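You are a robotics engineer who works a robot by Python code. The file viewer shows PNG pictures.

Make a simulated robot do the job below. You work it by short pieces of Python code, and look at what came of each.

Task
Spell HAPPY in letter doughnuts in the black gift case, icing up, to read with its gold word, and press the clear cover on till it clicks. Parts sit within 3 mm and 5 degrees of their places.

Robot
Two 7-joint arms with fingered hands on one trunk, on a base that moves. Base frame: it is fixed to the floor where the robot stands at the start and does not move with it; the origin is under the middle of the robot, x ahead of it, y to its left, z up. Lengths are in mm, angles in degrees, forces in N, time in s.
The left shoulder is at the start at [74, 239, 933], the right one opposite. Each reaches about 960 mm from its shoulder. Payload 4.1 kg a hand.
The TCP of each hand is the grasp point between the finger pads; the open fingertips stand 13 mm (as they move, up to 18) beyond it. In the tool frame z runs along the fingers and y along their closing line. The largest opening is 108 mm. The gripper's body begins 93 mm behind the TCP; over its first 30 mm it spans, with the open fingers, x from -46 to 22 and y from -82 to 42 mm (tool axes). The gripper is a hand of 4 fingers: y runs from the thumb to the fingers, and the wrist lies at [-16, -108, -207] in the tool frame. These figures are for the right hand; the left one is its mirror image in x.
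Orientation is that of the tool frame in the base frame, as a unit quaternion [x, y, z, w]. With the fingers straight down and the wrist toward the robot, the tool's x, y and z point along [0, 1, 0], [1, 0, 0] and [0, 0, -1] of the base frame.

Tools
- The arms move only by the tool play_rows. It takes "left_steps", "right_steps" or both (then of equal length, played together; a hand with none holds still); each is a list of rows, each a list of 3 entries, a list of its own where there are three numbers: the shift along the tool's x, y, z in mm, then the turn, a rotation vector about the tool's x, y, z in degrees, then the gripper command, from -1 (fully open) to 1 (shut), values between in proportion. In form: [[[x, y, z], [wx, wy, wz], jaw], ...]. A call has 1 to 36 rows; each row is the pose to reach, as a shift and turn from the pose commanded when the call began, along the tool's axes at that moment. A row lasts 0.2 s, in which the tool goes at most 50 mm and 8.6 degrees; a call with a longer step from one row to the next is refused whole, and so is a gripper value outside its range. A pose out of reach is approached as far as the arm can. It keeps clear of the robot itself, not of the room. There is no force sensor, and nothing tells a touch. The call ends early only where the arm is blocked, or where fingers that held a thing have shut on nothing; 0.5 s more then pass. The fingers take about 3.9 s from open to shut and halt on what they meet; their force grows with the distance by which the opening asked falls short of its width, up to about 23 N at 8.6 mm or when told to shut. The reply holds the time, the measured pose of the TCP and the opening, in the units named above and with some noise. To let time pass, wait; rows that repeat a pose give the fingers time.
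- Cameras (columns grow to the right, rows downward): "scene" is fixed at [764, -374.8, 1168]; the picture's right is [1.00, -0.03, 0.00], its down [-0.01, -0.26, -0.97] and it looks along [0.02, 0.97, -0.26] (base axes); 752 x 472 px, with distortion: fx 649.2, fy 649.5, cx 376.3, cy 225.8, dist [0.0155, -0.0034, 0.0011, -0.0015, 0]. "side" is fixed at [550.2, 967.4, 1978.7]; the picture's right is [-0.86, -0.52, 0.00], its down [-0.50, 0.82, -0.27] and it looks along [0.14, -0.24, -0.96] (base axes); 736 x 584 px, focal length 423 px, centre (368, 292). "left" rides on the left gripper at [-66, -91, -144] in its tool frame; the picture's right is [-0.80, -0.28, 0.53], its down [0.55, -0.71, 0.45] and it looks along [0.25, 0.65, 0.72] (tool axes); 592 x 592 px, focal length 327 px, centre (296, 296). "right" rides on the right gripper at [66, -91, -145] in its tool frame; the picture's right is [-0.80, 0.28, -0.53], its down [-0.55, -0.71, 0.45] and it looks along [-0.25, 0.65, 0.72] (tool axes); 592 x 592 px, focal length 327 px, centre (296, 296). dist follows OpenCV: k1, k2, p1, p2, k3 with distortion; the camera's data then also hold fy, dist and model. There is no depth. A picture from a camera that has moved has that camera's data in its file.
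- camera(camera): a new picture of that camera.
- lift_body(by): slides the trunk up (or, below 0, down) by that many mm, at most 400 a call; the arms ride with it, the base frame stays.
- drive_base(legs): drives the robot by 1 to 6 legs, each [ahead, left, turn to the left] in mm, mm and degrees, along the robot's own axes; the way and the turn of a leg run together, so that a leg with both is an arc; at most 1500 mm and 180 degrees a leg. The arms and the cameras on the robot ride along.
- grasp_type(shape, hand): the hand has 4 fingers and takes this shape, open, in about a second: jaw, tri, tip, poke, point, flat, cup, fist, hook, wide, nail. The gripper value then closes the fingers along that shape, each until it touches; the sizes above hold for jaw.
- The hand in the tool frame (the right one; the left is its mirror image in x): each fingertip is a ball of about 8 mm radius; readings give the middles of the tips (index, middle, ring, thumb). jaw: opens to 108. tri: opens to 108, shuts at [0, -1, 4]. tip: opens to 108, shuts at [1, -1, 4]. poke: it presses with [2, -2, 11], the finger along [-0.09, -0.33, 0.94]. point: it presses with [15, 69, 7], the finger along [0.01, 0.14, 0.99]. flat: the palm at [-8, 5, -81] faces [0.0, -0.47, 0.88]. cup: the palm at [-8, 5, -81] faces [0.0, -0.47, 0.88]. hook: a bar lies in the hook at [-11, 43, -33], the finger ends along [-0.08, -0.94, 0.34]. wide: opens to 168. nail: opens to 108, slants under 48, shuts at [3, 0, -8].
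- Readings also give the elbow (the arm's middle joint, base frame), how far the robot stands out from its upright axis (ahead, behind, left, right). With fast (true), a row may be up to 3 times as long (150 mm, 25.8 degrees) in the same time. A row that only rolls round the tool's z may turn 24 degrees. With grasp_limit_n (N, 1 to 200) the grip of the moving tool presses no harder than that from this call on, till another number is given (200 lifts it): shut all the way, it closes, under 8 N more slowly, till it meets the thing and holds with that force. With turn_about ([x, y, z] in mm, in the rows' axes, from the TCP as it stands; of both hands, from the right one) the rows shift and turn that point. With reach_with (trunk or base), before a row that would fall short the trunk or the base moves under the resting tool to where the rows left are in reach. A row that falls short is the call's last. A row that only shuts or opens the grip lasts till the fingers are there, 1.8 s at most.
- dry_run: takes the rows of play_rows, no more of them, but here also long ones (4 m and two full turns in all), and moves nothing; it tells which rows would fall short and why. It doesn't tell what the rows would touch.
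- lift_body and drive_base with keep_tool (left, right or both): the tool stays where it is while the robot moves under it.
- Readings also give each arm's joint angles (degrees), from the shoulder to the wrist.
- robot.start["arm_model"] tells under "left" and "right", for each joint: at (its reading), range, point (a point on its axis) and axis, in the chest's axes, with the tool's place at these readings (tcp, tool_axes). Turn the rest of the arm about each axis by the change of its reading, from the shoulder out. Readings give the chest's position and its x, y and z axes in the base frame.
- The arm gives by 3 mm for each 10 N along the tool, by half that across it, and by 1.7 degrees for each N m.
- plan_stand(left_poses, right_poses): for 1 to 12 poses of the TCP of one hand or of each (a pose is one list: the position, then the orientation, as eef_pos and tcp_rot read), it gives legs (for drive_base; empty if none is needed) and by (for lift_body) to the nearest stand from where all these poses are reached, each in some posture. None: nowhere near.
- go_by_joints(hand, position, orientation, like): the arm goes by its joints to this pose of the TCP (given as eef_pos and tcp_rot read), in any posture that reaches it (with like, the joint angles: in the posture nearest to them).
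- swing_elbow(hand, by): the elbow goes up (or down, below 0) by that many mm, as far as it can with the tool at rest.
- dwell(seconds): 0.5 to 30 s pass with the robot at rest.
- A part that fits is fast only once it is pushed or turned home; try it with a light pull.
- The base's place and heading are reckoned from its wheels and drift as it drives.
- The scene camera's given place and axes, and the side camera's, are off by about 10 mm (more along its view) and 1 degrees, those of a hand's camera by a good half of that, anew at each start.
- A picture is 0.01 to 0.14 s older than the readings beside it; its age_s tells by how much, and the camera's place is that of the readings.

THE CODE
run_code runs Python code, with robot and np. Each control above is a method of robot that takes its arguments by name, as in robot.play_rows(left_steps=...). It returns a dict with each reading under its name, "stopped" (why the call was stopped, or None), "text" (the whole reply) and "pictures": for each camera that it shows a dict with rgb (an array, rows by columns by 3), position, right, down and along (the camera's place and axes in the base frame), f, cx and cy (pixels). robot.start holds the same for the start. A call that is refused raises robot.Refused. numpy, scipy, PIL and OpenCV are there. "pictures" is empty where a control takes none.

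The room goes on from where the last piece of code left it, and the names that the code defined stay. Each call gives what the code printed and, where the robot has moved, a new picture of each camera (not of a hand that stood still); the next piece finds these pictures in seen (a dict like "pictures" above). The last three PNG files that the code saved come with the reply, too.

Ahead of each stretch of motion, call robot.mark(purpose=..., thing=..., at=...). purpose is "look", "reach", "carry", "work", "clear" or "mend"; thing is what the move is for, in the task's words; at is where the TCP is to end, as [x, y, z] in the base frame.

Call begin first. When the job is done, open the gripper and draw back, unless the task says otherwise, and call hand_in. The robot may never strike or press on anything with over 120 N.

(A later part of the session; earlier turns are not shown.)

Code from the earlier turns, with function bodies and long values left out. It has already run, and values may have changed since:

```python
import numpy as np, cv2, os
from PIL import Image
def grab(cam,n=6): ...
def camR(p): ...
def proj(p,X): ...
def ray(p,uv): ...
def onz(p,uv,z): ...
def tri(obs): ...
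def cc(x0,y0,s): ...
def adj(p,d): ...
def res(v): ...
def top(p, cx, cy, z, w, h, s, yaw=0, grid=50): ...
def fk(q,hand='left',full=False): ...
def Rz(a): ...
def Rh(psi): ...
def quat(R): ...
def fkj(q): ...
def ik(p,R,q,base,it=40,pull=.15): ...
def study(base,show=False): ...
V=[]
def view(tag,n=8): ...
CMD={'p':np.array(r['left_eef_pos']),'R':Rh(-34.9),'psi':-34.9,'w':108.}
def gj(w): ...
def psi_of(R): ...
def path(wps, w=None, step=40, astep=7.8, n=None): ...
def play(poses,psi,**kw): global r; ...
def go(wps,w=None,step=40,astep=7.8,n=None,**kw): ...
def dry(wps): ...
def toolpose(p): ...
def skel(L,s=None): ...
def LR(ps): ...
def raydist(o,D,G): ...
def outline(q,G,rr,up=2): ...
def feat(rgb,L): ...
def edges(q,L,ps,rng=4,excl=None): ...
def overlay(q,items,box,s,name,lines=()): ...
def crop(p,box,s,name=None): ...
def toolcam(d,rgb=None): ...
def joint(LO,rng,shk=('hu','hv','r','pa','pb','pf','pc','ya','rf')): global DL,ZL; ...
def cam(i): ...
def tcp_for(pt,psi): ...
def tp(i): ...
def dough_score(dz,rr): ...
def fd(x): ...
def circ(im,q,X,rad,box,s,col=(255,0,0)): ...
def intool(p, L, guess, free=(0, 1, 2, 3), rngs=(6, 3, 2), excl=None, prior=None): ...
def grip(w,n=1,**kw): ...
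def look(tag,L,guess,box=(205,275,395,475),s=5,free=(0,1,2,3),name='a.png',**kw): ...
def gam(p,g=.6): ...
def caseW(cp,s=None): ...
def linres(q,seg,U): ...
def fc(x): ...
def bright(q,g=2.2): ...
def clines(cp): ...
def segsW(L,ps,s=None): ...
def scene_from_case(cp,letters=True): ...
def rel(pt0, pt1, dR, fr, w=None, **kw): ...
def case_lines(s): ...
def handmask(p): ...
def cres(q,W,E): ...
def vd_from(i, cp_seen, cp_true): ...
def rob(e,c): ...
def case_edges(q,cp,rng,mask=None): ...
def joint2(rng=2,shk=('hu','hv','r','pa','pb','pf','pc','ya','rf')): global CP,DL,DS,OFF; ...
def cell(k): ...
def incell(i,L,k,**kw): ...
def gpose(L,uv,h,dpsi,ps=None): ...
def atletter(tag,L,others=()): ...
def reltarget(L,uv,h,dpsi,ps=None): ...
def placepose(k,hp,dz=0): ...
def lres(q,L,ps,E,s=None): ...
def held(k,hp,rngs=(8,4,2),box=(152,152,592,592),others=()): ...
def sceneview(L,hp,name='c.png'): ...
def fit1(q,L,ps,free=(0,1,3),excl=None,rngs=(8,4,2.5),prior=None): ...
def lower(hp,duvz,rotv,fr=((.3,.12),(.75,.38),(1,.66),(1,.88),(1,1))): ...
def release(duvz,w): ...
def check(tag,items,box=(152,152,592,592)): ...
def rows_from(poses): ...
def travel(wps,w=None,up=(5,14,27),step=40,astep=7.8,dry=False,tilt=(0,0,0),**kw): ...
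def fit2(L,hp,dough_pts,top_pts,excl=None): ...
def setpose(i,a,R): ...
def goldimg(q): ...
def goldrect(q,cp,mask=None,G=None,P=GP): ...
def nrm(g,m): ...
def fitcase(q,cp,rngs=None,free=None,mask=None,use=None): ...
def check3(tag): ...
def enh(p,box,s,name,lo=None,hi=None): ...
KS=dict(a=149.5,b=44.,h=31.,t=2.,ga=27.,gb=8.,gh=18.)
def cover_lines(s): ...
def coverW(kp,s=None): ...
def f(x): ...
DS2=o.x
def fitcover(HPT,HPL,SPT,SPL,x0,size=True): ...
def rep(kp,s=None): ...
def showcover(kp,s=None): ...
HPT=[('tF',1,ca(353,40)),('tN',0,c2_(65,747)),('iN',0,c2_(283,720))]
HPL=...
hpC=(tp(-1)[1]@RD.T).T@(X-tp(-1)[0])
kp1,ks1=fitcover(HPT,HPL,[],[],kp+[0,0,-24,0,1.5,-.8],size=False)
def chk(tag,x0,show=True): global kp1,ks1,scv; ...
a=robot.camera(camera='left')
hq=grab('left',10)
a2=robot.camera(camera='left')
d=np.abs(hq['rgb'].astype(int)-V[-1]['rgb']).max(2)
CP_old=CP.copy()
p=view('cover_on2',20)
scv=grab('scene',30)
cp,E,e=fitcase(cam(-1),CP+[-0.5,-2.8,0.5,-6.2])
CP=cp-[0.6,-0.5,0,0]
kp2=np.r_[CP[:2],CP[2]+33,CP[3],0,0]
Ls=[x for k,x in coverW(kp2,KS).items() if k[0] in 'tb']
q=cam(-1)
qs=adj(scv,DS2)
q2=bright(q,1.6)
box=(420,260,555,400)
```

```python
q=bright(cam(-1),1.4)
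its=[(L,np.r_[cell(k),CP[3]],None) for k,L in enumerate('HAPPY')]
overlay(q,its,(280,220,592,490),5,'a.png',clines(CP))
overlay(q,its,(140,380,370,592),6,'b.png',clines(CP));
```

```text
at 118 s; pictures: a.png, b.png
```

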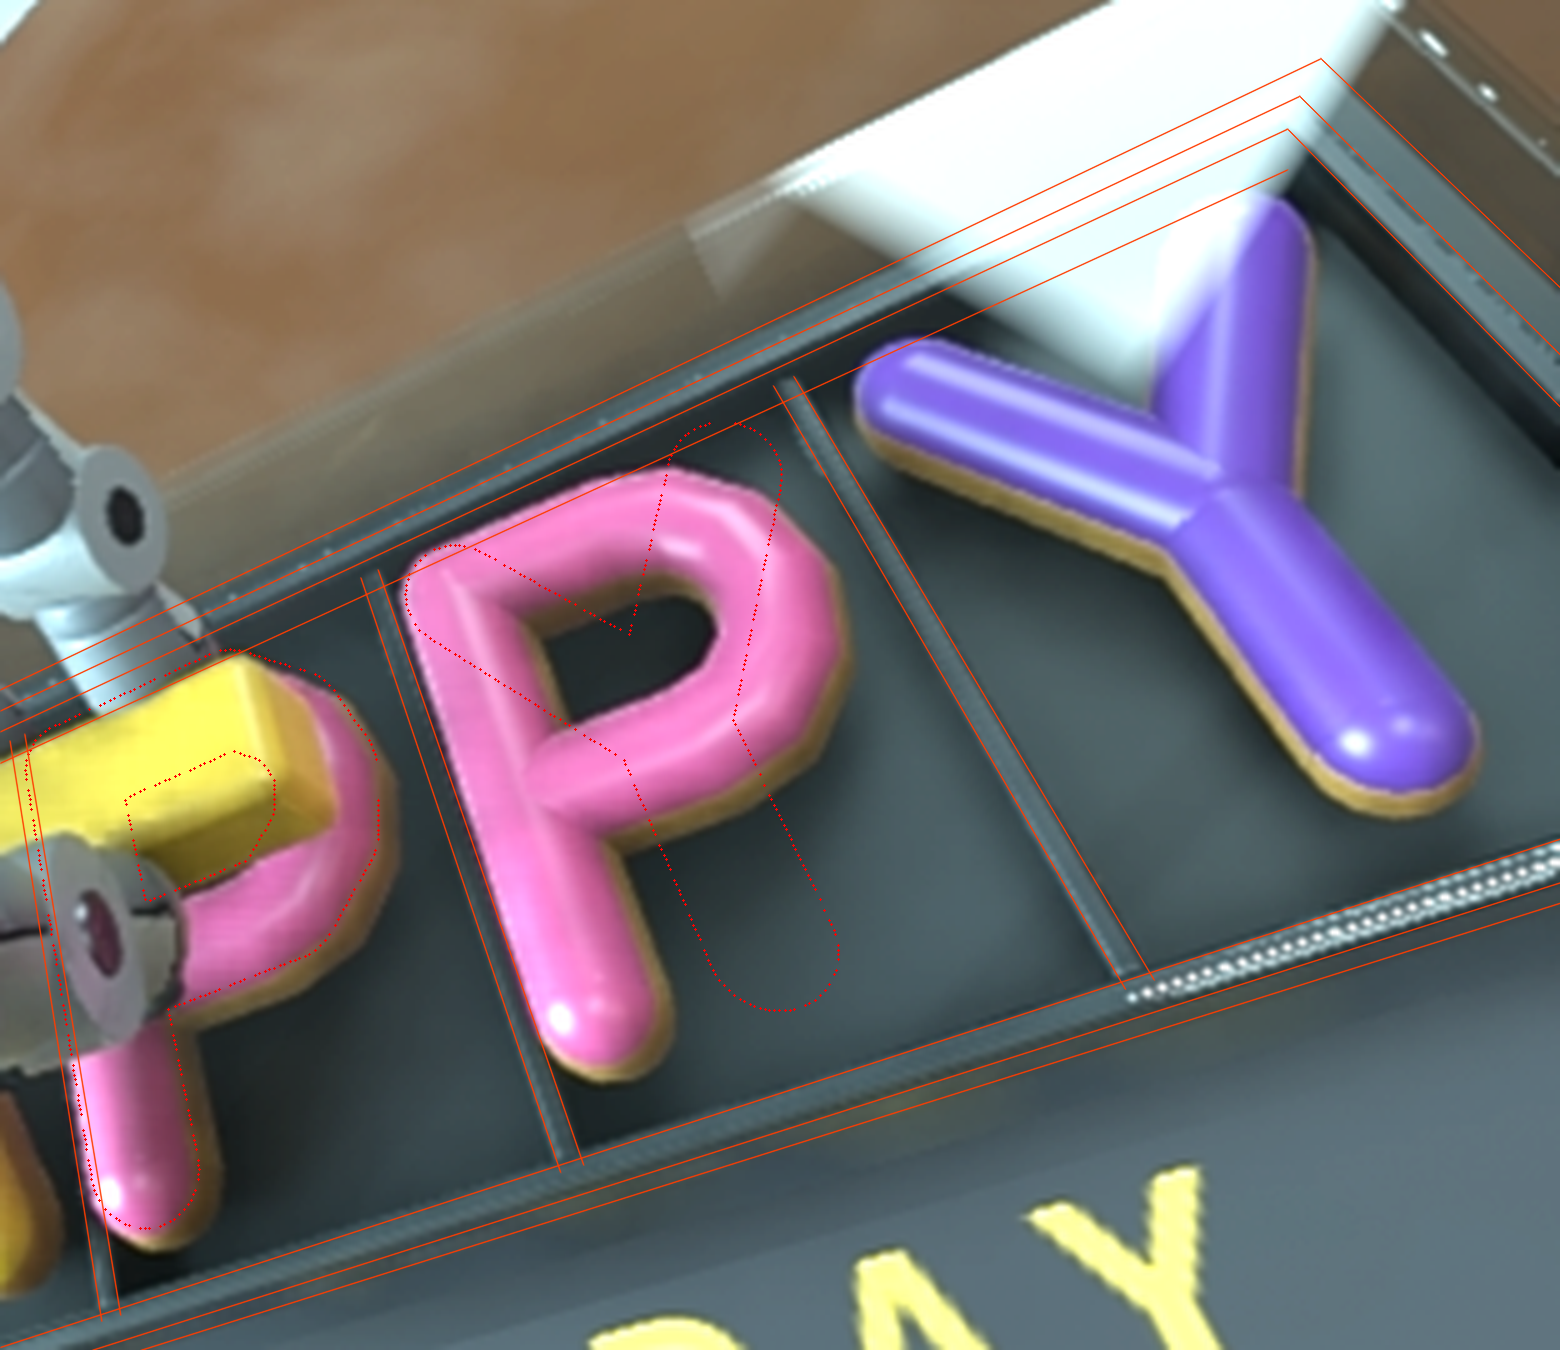

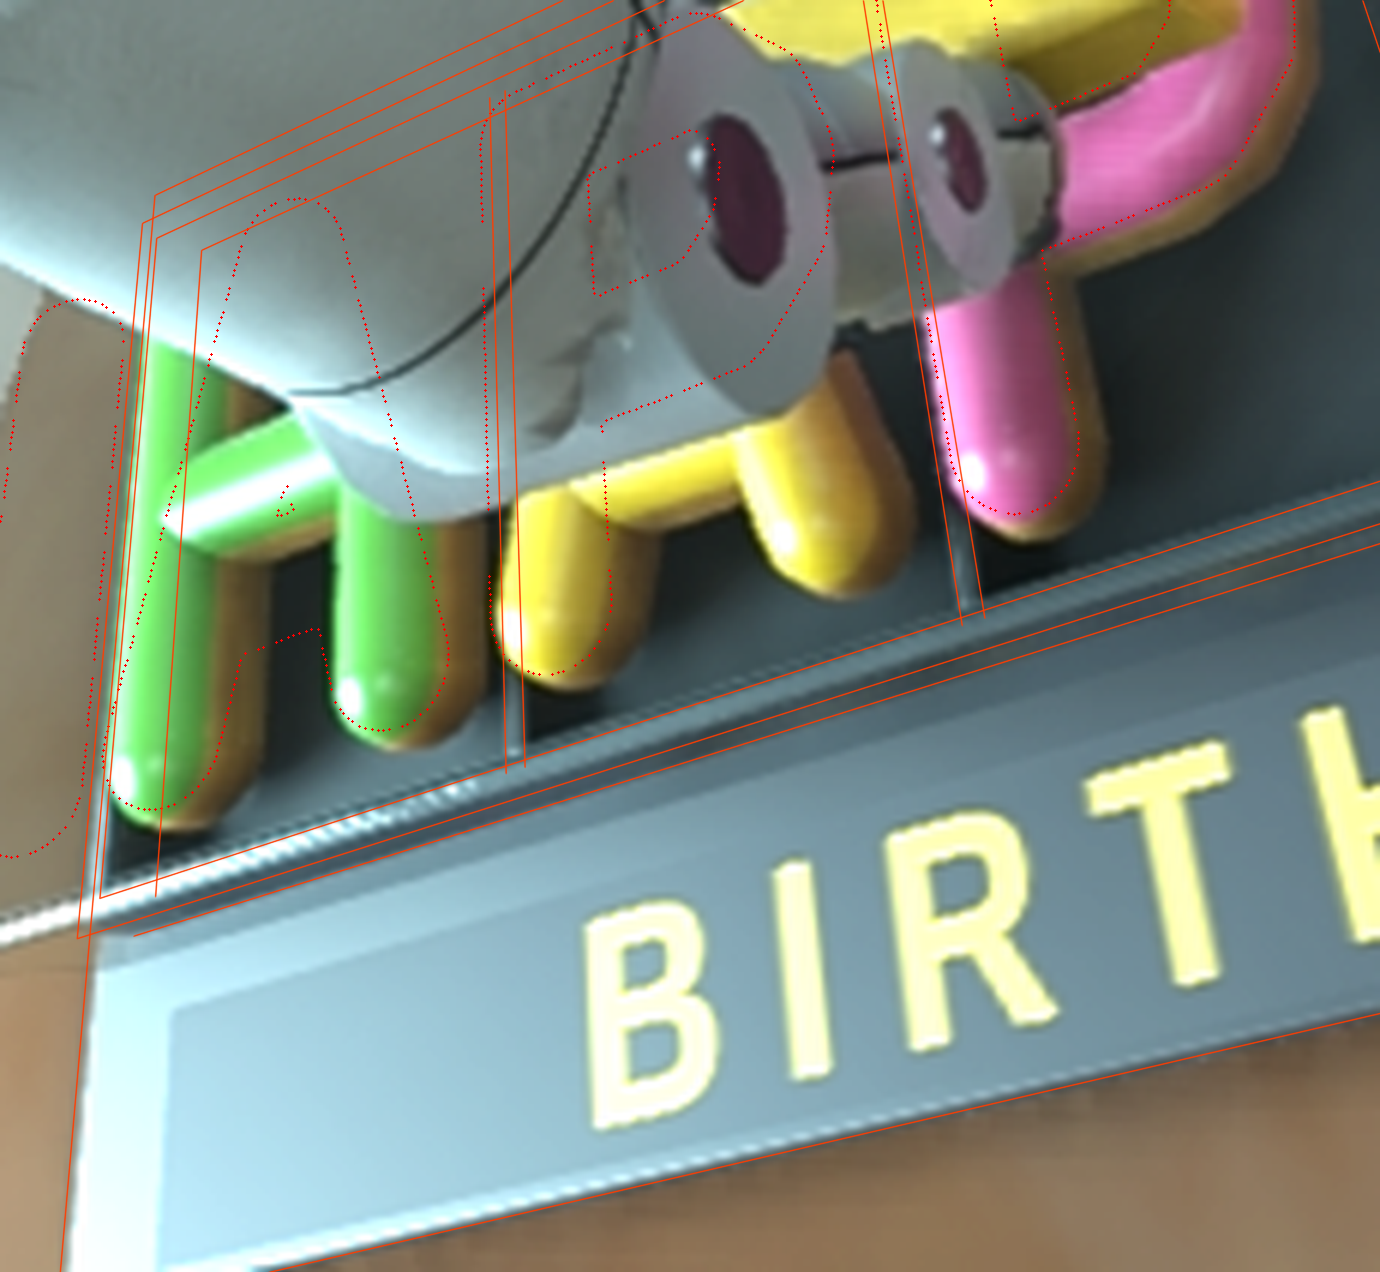

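```python
for k,L in enumerate('HAPPY'): incell(-1,L,k+1,rngs=(4,3,2))
q=bright(cam(-1),1.4)
its=[(L,np.r_[cell(k+1),CP[3]],None) for k,L in enumerate('HAPPY')]
overlay(q,its,(140,220,592,592),3.4,'a.png');
# cover top corners: height if centred
q=cam(-1)
def ray(q,u): 
    d=q['along']+q['right']*(u[0]-q['cx'])/q['f']+q['down']*(u[1]-q['cy'])/q['f']; return LR(CP).T@(q['position']-CP[:3]),LR(CP).T@d
for nm,u in(('FR',(440+517/5,180+98/5)),('NL',(100+88/6,410+805/6))):
    o,d=ray(q,u); print(nm,[np.round(o+d*(z-o[2])/d[2],1) for z in(31,32,33,34,35)])
```

```text
case [-0. -0.  0.  0.] 98 0.31 | H uvz [-0.43 -1.03  0.  ] yaw -0.66 203 0.12
case [-0.  0.  0.  0.] 98 0.31 | A uvz [-0.1  -0.51  0.  ] yaw -0.43 121 0.17
case [ 0.  0. -0. -0.] 98 0.31 | P uvz [-0.73 -0.85  0.  ] yaw -0.28 164 0.15
case [ 0. -0.  0. -0.] 98 0.31 | P uvz [-1.45  0.38  0.  ] yaw -1.02 363 0.22
case [ 0.  0. -0.  0.] 98 0.31 | Y uvz [-0.01  0.2   0.  ] yaw 0.24 315 0.13
FR [array([149.7,  45.6,  31. ]), array([149.2,  44.9,  32. ]), array([148.7,  44.1,  33. ]), array([148.2,  43.3,  34. ]), array([147.7,  42.6,  35. ])]
NL [array([-150.6,  -42.3,   31. ]), array([-149.2,  -42.5,   32. ]), array([-147.7,  -42.7,   33. ]), array([-146.3,  -42.9,   34. ]), array([-144.9,  -43.2,   35. ])]
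at 118 s; pictures: a.png
```

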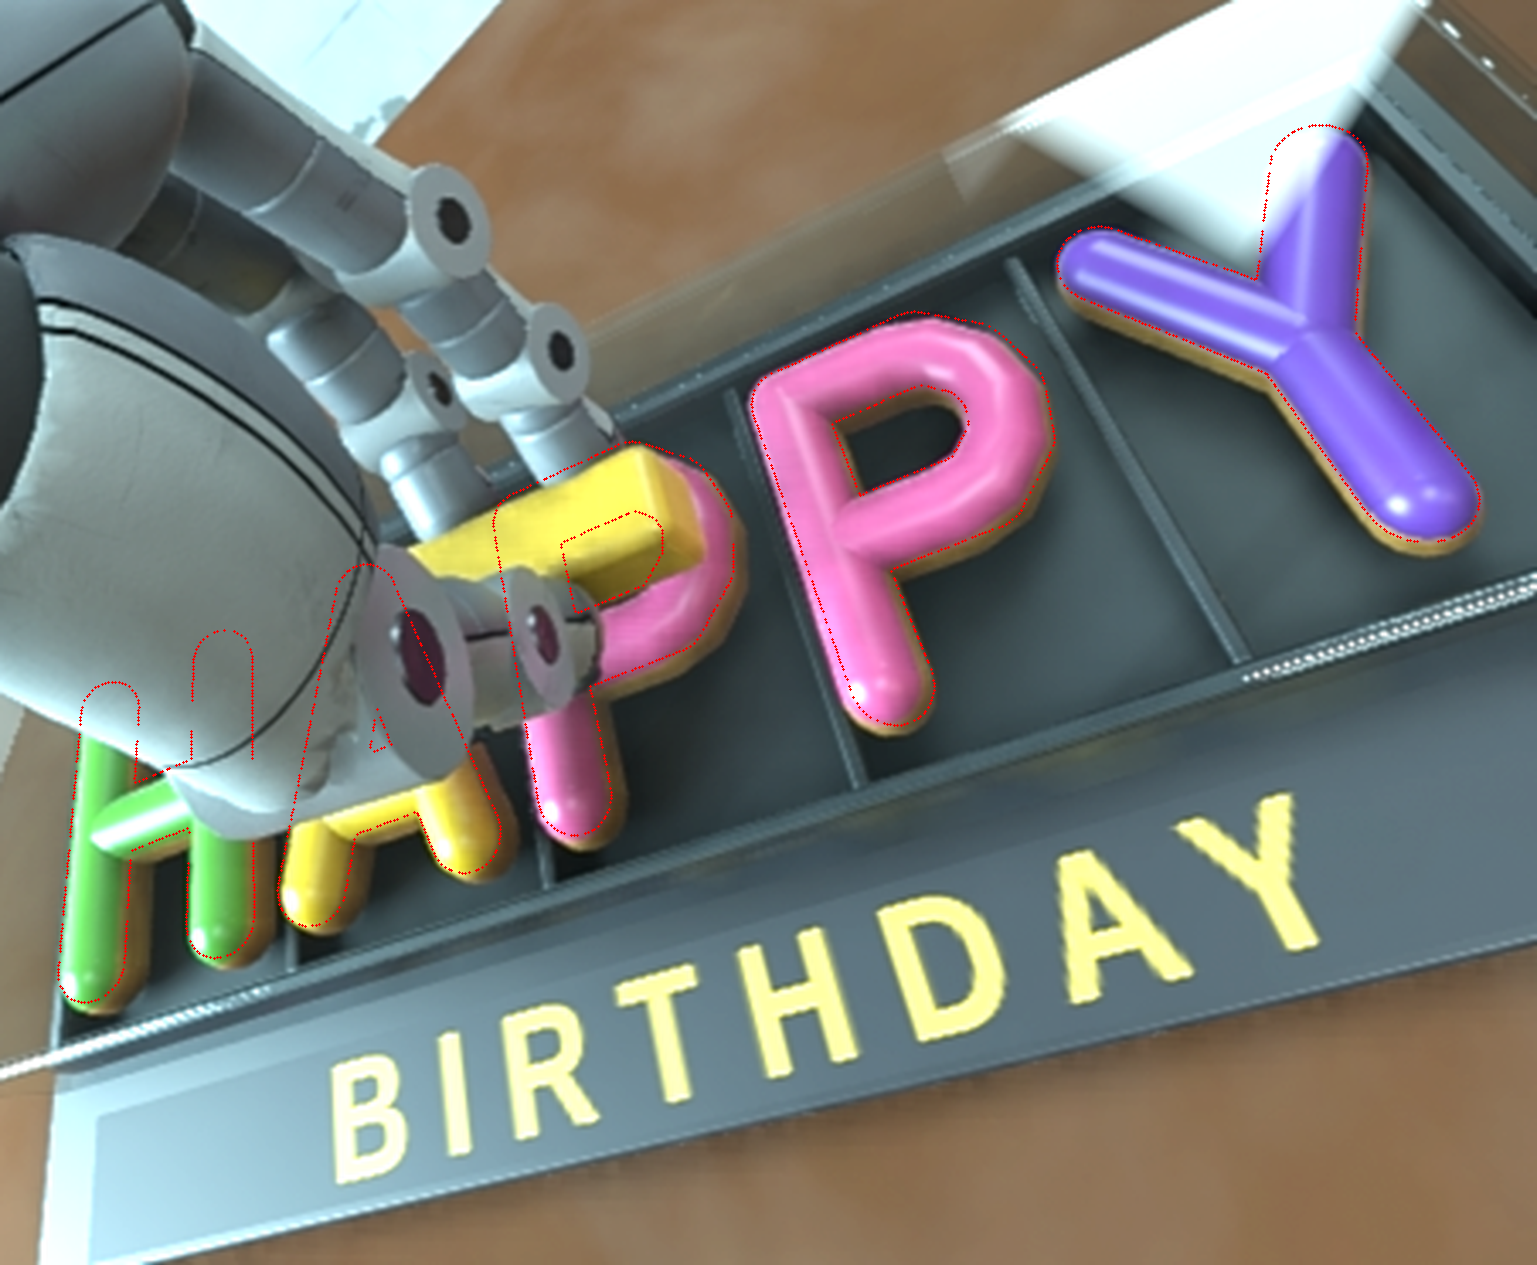

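```python
P0=CMD['p'].copy(); R0c=CMD['R'].copy()
robot.mark(purpose='work',thing='clear cover',at=[float(x) for x in P0+[0,0,-12]])
play([(P0+[0,0,-z],R0c,0) for z in(2,4.5,7,9.5,12)],CMD['psi'])
def seat(tag):
    global CP,scv
    grab('left',2); p=view(tag,16); p['cmd']=dict(CMD); scv=grab('scene',24); p['scv']=scv
    cp,E,e=fitcase(cam(-1),CP); print('case seen',cp-CP,len(E),e); vd_from(-1,cp,CP)
    print('tcp in case',LR(CP).T@(tp(-1)[0]-CP[:3]),'raw tcp - cmd',toolpose(V[-1])[0]-CMD['p'])
def rectv(i,z,u0,u1,v0,v1,s=20):
    q=cam(i); U,Vv=np.meshgrid(np.arange(u0,u1,1/s),np.arange(v1,v0,-1/s))
    X=np.stack([U,Vv,np.full_like(U,z)],-1).reshape(-1,3)@LR(CP).T+CP[:3]; uv=proj(q,X).reshape(U.shape+(2,)).astype(np.float32)
    return cv2.remap(q['rgb'],uv[...,0]-.5,uv[...,1]-.5,cv2.INTER_CUBIC)
def corners(idx,name='a.png'):
    rows=[]
    for (u0,u1,v0,v1,cu,cv_) in((130,155,27,52,147.4,43.85),(-155,-130,-52,-27,-147.4,-43.85),(55,80,-52,-27,200,-43.85)):
        ims=[]
        for i in idx:
            im=rectv(i,33,u0,u1,v0,v1,16).copy(); x=int((cu-u0)*16); y=int((v1-cv_)*16)
            cv2.line(im,(x,0),(x,999),(255,60,0),1); cv2.line(im,(0,y),(999,y),(255,60,0),1); ims.append(im)
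        rows.append(np.hstack(ims))
    Image.fromarray(np.vstack(rows)).save(name)
i_on=len(V)-1
seat('press1'); corners([i_on,-1])
box=(420,255,555,400); Image.fromarray(np.hstack([np.array(crop(V[i]['scv'],box,6)) for i in(i_on,-1)])).save('b.png')
```

```text
rows 5 stopped None pos [954.4, 418.7, 850.9] err [-0.43 -1.89  9.92] [-0.1  -0.13  0.01] w 8.6 
 tips [[-9.0, 6.7, 4.6], [9.0, 9.1, 3.9], [27.1, -4.6, -70.8], [0.7, -18.3, 3.1]] q [16.8, 22.5, 3.6, 88.6, 6.2, -70.8, 26.3] chest [147.7, 399.3, 1303.3]
Traceback (most recent call last):
  File "code53", line 27, in fitcase
    o=least_squares(lambda x:np.r_[fg(x)*.7,rob(cres(q,caseW(x),E),.5),(x-c_)*.05],cp,max_nfev=12); cp=o.x
  File "code53", line 27, in <lambda>
    o=least_squares(lambda x:np.r_[fg(x)*.7,rob(cres(q,caseW(x),E),.5),(x-c_)*.05],cp,max_nfev=12); cp=o.x
                                                ~~~~^^^^^^^^^^^^^^
  File "code28", line 46, in cres
    D=ray(q,U)@camR(q); D/=D[:,2:]
      ~~~^^^^^
  File "code78", line 9, in ray
    d=q['along']+q['right']*(u[0]-q['cx'])/q['f']+q['down']*(u[1]-q['cy'])/q['f']; return LR(CP).T@(q['position']-CP[:3]),LR(CP).T@d
                 ~~~~~~~~~~^^~~~~~~~~~~~~~
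ValueError: operands could not be broadcast together with shapes (3,) (2,)
at 119 s; pictures: scene, side
```

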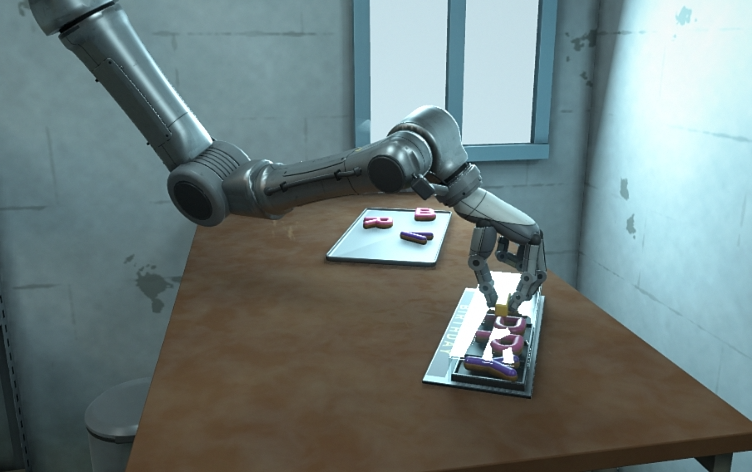

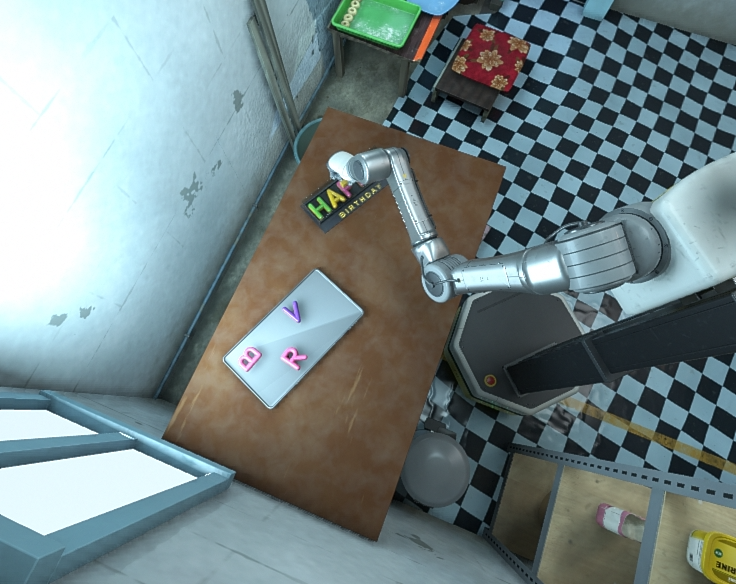

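```python
import linecache,re
src=None
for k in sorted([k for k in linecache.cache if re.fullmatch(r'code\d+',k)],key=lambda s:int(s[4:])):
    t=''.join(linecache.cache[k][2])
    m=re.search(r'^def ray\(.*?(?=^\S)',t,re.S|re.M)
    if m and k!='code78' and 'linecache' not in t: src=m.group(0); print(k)
print(src)
rayc=ray
exec(src)
cp,E,e=fitcase(cam(-1),CP); print('case seen',cp-CP,len(E),e); vd_from(-1,cp,CP)
for i in (i_on,-1): print('tcp in case',LR(CP).T@(tp(i)[0]-CP[:3]),'raw tcp - cmd',toolpose(V[i])[0]-V[i]['cmd']['p'])
corners([i_on,-1])
box=(420,255,555,400); Image.fromarray(np.hstack([np.array(crop(V[i]['scv'],box,6)) for i in(i_on,-1)])).save('b.png')
crop(bright(V[-1],1.4),(92,172,592,592),2.5,'c.png');
```

```text
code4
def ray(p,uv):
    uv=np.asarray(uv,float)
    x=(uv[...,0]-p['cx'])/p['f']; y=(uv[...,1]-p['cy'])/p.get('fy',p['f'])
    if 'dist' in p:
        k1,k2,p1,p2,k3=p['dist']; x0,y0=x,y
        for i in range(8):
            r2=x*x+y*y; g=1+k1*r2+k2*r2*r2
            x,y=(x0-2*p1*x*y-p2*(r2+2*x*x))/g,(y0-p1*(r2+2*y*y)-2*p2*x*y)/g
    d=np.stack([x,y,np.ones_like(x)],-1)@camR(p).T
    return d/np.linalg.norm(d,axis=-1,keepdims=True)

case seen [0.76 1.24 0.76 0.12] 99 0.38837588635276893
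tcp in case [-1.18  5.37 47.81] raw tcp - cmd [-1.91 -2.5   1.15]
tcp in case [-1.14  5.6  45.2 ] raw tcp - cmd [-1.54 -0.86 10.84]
at 119 s; pictures: a.png, b.png, c.png
```

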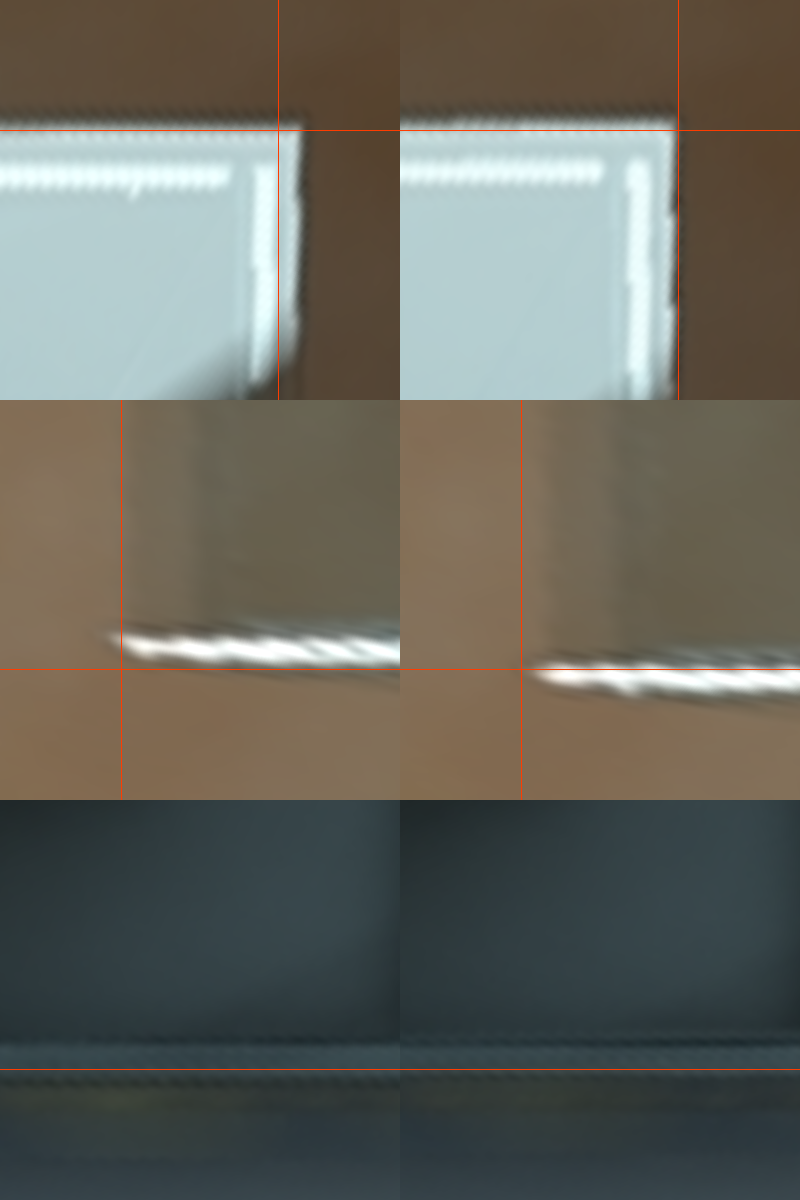

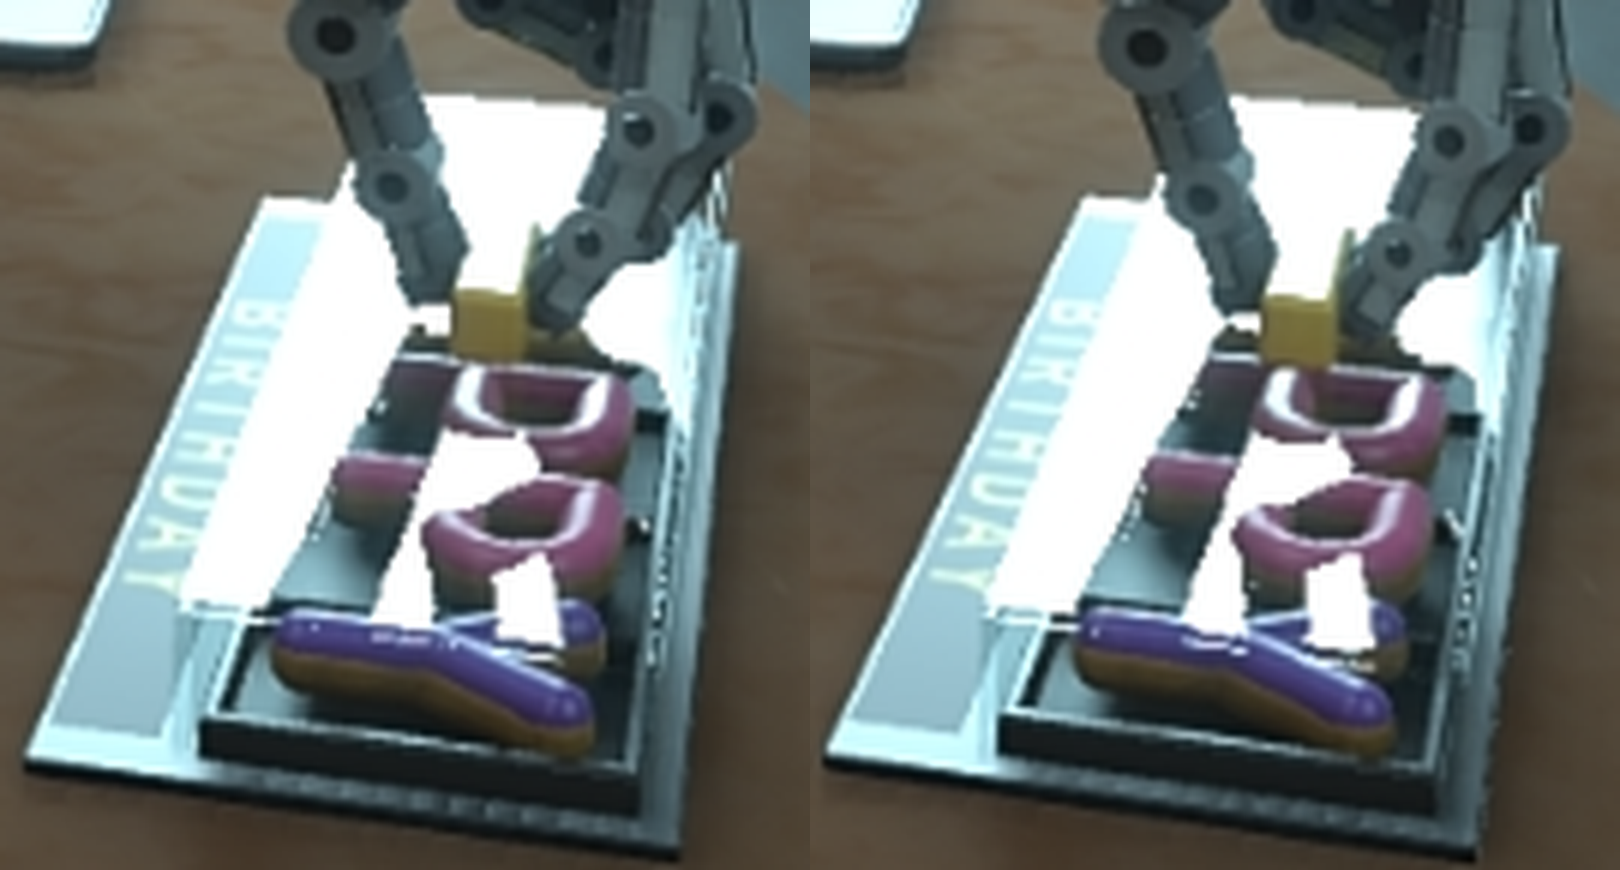

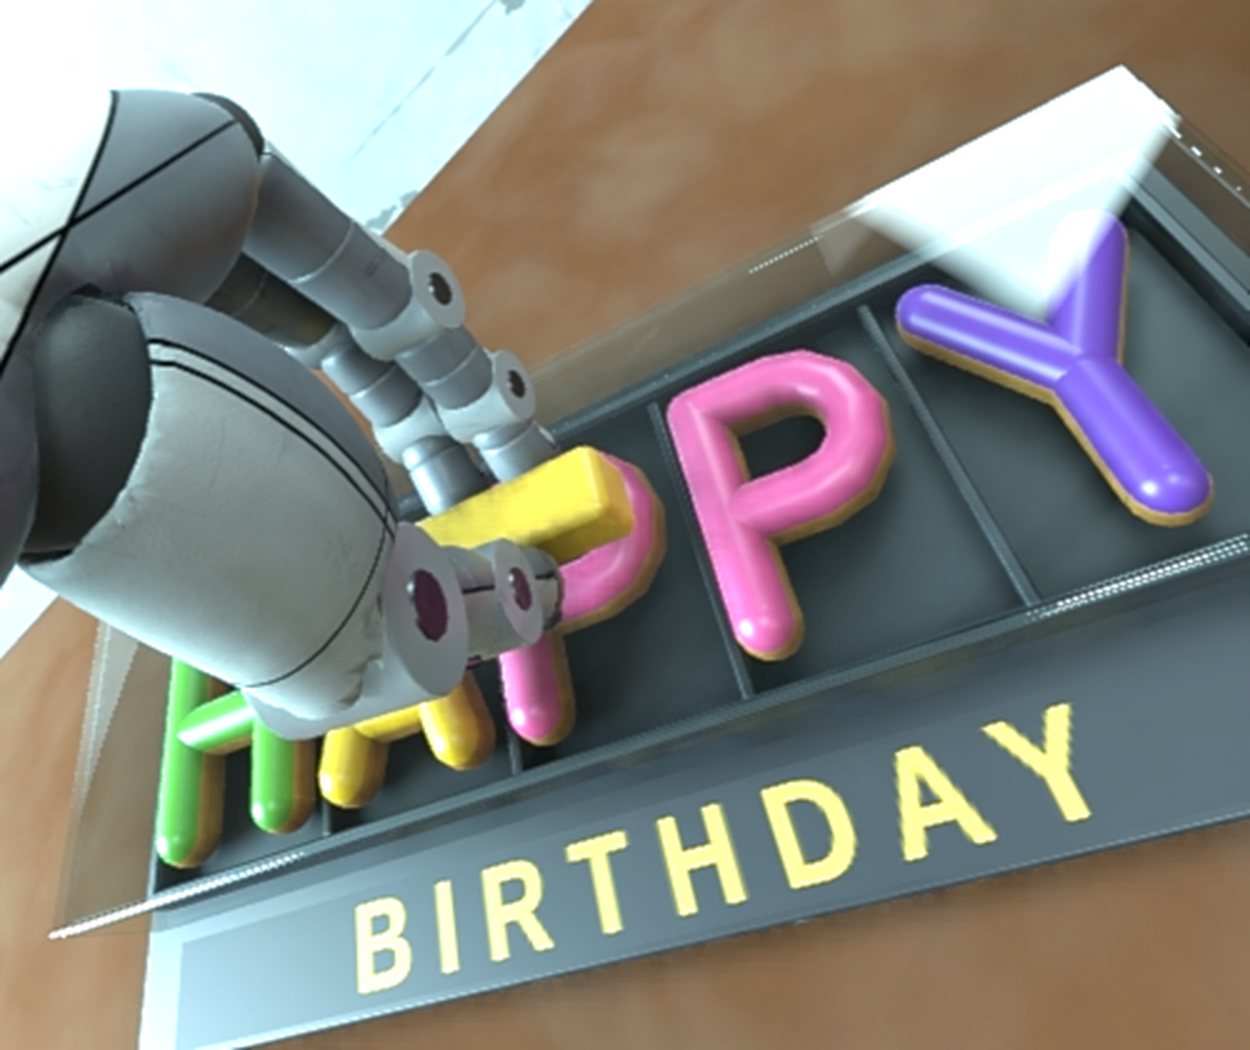

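```python
i_pr=len(V)-1
robot.mark(purpose='work',thing='clear cover',at=[float(x) for x in P0+[0,0,1.5]])
play([(P0+[0,0,z],R0c,0) for z in(-9,-5.5,-2.5,-0.3,1.5)],CMD['psi'])
seat('pull1'); corners([i_on,i_pr,-1])
box=(420,255,555,405); Image.fromarray(np.hstack([np.array(crop(V[i]['scv'],box,6)) for i in(i_pr,-1)])).save('b.png')
```

```text
rows 5 stopped None pos [954.0, 422.2, 854.1] err [-0.83  1.61 -0.38] [ 0.02  0.26 -0.16] w 7.9 
 tips [[-10.1, 7.4, 3.8], [9.8, 10.4, 4.4], [27.1, -4.6, -70.8], [0.4, -16.9, 3.6]] q [16.5, 22.7, 3.8, 89.9, 6.6, -71.8, 26.0] chest [151.0, 398.8, 1302.8]
case seen [1.96 0.9  0.85 1.38] 103 0.48731930681534363
tcp in case [-0.94  4.49 47.1 ] raw tcp - cmd [-1.45 -0.94 -0.67]
at 121 s; pictures: scene, side, a.png, b.png
```

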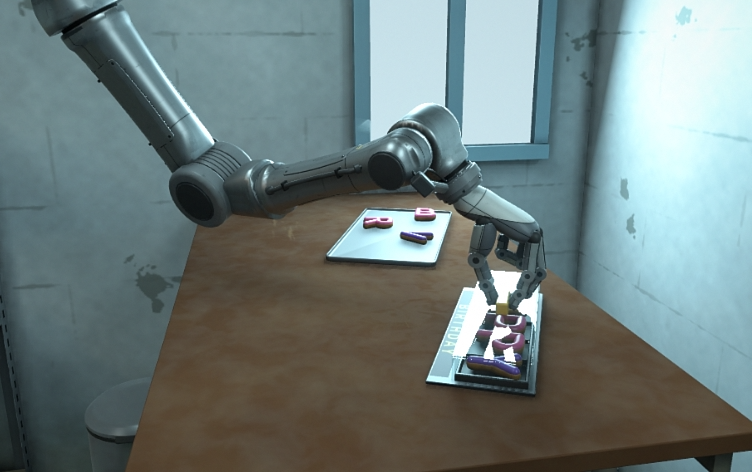

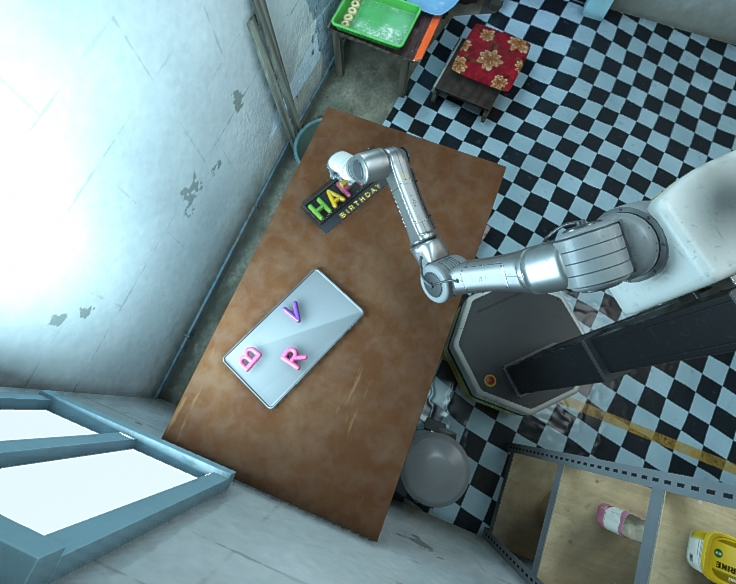

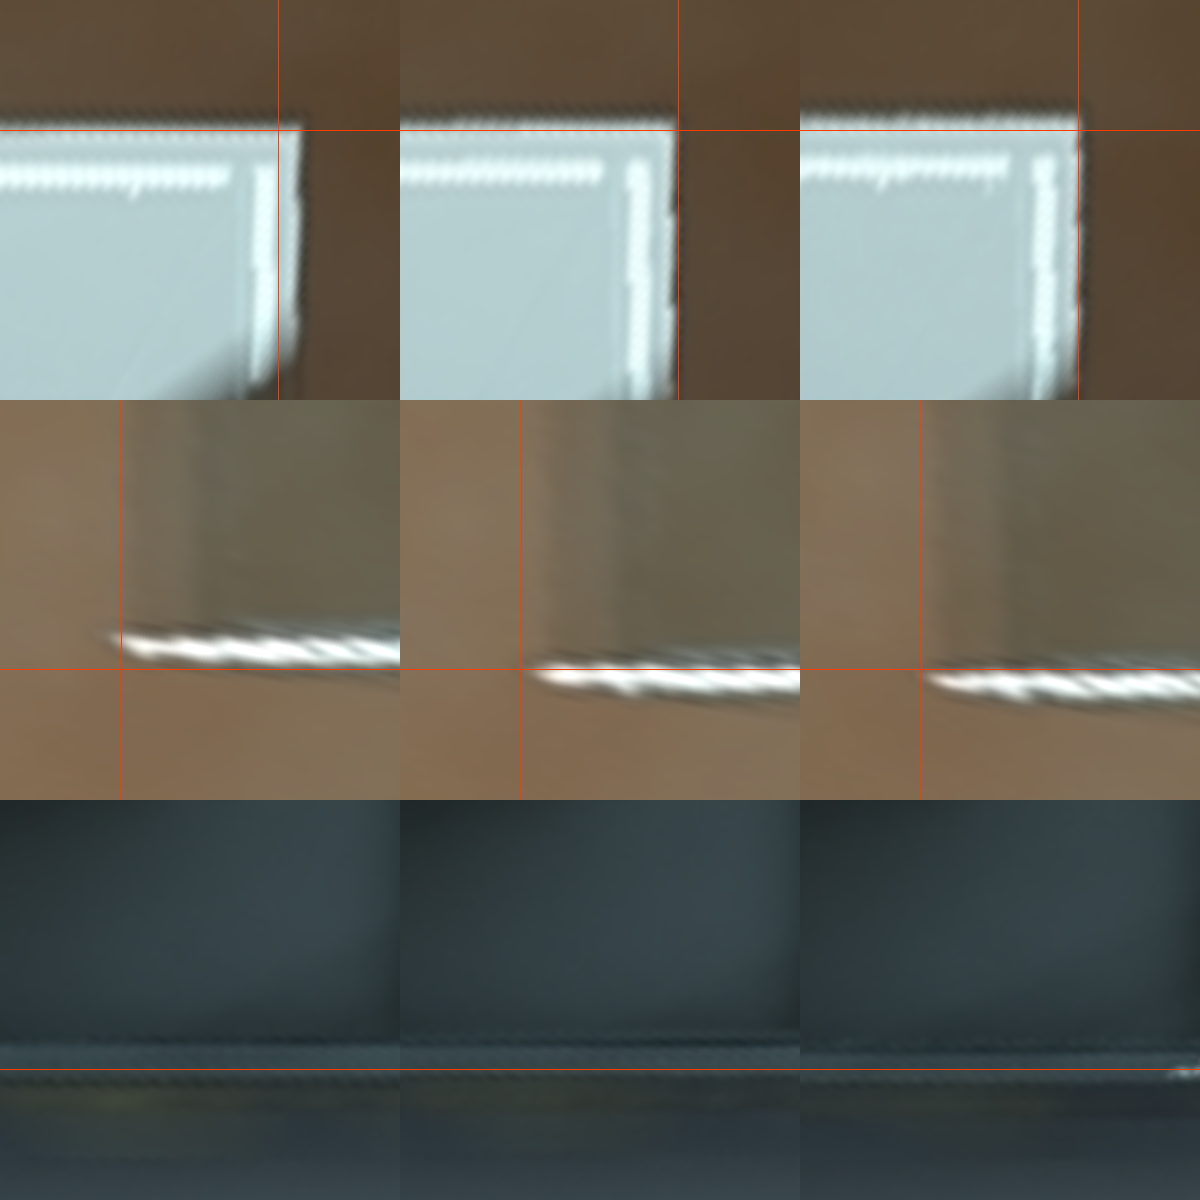

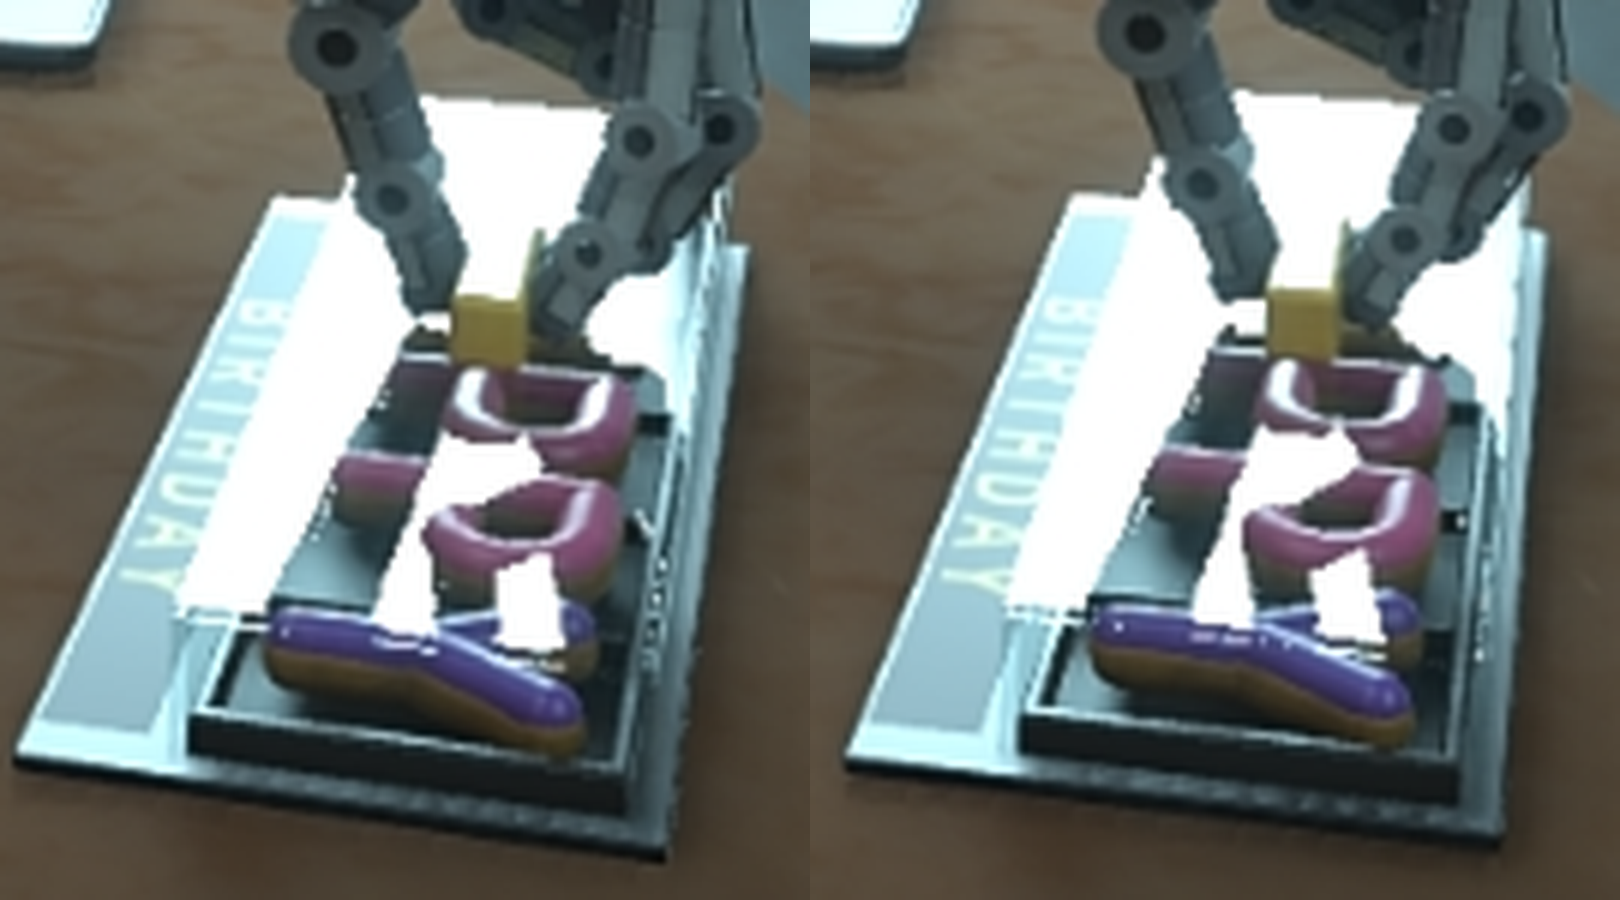

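```python
for v in V[-14:]:
    print(v['tag'],v.get('cmd',{}).get('w'),v['r'].get('left_grip_width'),v['r'].get('left_fingertips'))
# lift of the case from the scene pictures
def cpx(img,x,y,w=5):
    g=cv2.cvtColor(img,cv2.COLOR_RGB2GRAY).astype(np.float32); return cv2.cornerSubPix(g,np.array([[[x,y]]],np.float32),(w,w),(-1,-1),(3,40,.001))[0,0]
box=(415,365,555,405); Image.fromarray(np.vstack([np.array(crop(bright(V[i]['scv'],1.8),box,10)) for i in(i_on,i_pr,-1)])).save('b.png')
```

```text
grip_Y 0 10.6 [[-1.1, 11.2, 4.0], [9.1, -4.6, -54.2], [27.9, -7.6, -62.6], [0.3, -15.4, 2.7]]
over_c5 0 10.1 [[-1.2, 10.5, 4.2], [10.0, -4.4, -56.3], [27.0, -6.7, -64.2], [0.3, -14.8, 2.7]]
in_c5 0 10.1 [[-1.2, 10.5, 4.2], [10.0, -4.4, -56.3], [27.0, -6.7, -64.2], [0.3, -14.8, 2.7]]
rel_Y 19.5 18.3 [[-0.3, 16.8, 5.2], [9.1, -4.1, -52.4], [27.4, -7.1, -59.8], [0.9, -18.5, 2.7]]
word 108.0 101.6 [[-8.5, 60.5, 3.5], [9.7, 54.5, 4.6], [27.4, -7.1, -59.8], [6.2, -60.2, 1.6]]
pre_cover 42 42.7 [[-9.5, 29.4, 4.1], [9.0, 28.4, 4.7], [27.4, -7.1, -59.8], [2.7, -29.0, 2.8]]
at_cover 42 42.7 [[-9.5, 29.4, 4.1], [9.0, 28.4, 4.7], [27.4, -7.1, -59.8], [2.7, -29.0, 2.8]]
grip_cover 0 8.6 [[-8.8, 8.8, 3.5], [9.0, 11.0, 3.9], [27.0, -6.8, -65.0], [-0.3, -17.7, 3.7]]
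over_case 0 8.0 [[-8.8, 8.8, 3.5], [10.1, 9.8, 4.7], [27.1, -4.6, -70.8], [-0.3, -17.7, 3.7]]
cover_low 0 7.9 [[-8.8, 8.8, 3.5], [10.1, 9.8, 4.7], [27.1, -4.6, -70.8], [-0.3, -17.7, 3.7]]
cover_on 0 7.2 [[-12.9, 7.2, 3.3], [10.1, 9.8, 4.7], [27.1, -4.6, -70.8], [0.7, -18.3, 3.1]]
cover_on2 0 7.2 [[-12.9, 7.2, 3.3], [10.1, 9.8, 4.7], [27.1, -4.6, -70.8], [0.7, -18.3, 3.1]]
press1 0 8.6 [[-9.0, 6.7, 4.6], [9.0, 9.1, 3.9], [27.1, -4.6, -70.8], [0.7, -18.3, 3.1]]
pull1 0 7.9 [[-10.1, 7.4, 3.8], [9.8, 10.4, 4.4], [27.1, -4.6, -70.8], [0.4, -16.9, 3.6]]
at 121 s; pictures: b.png
```

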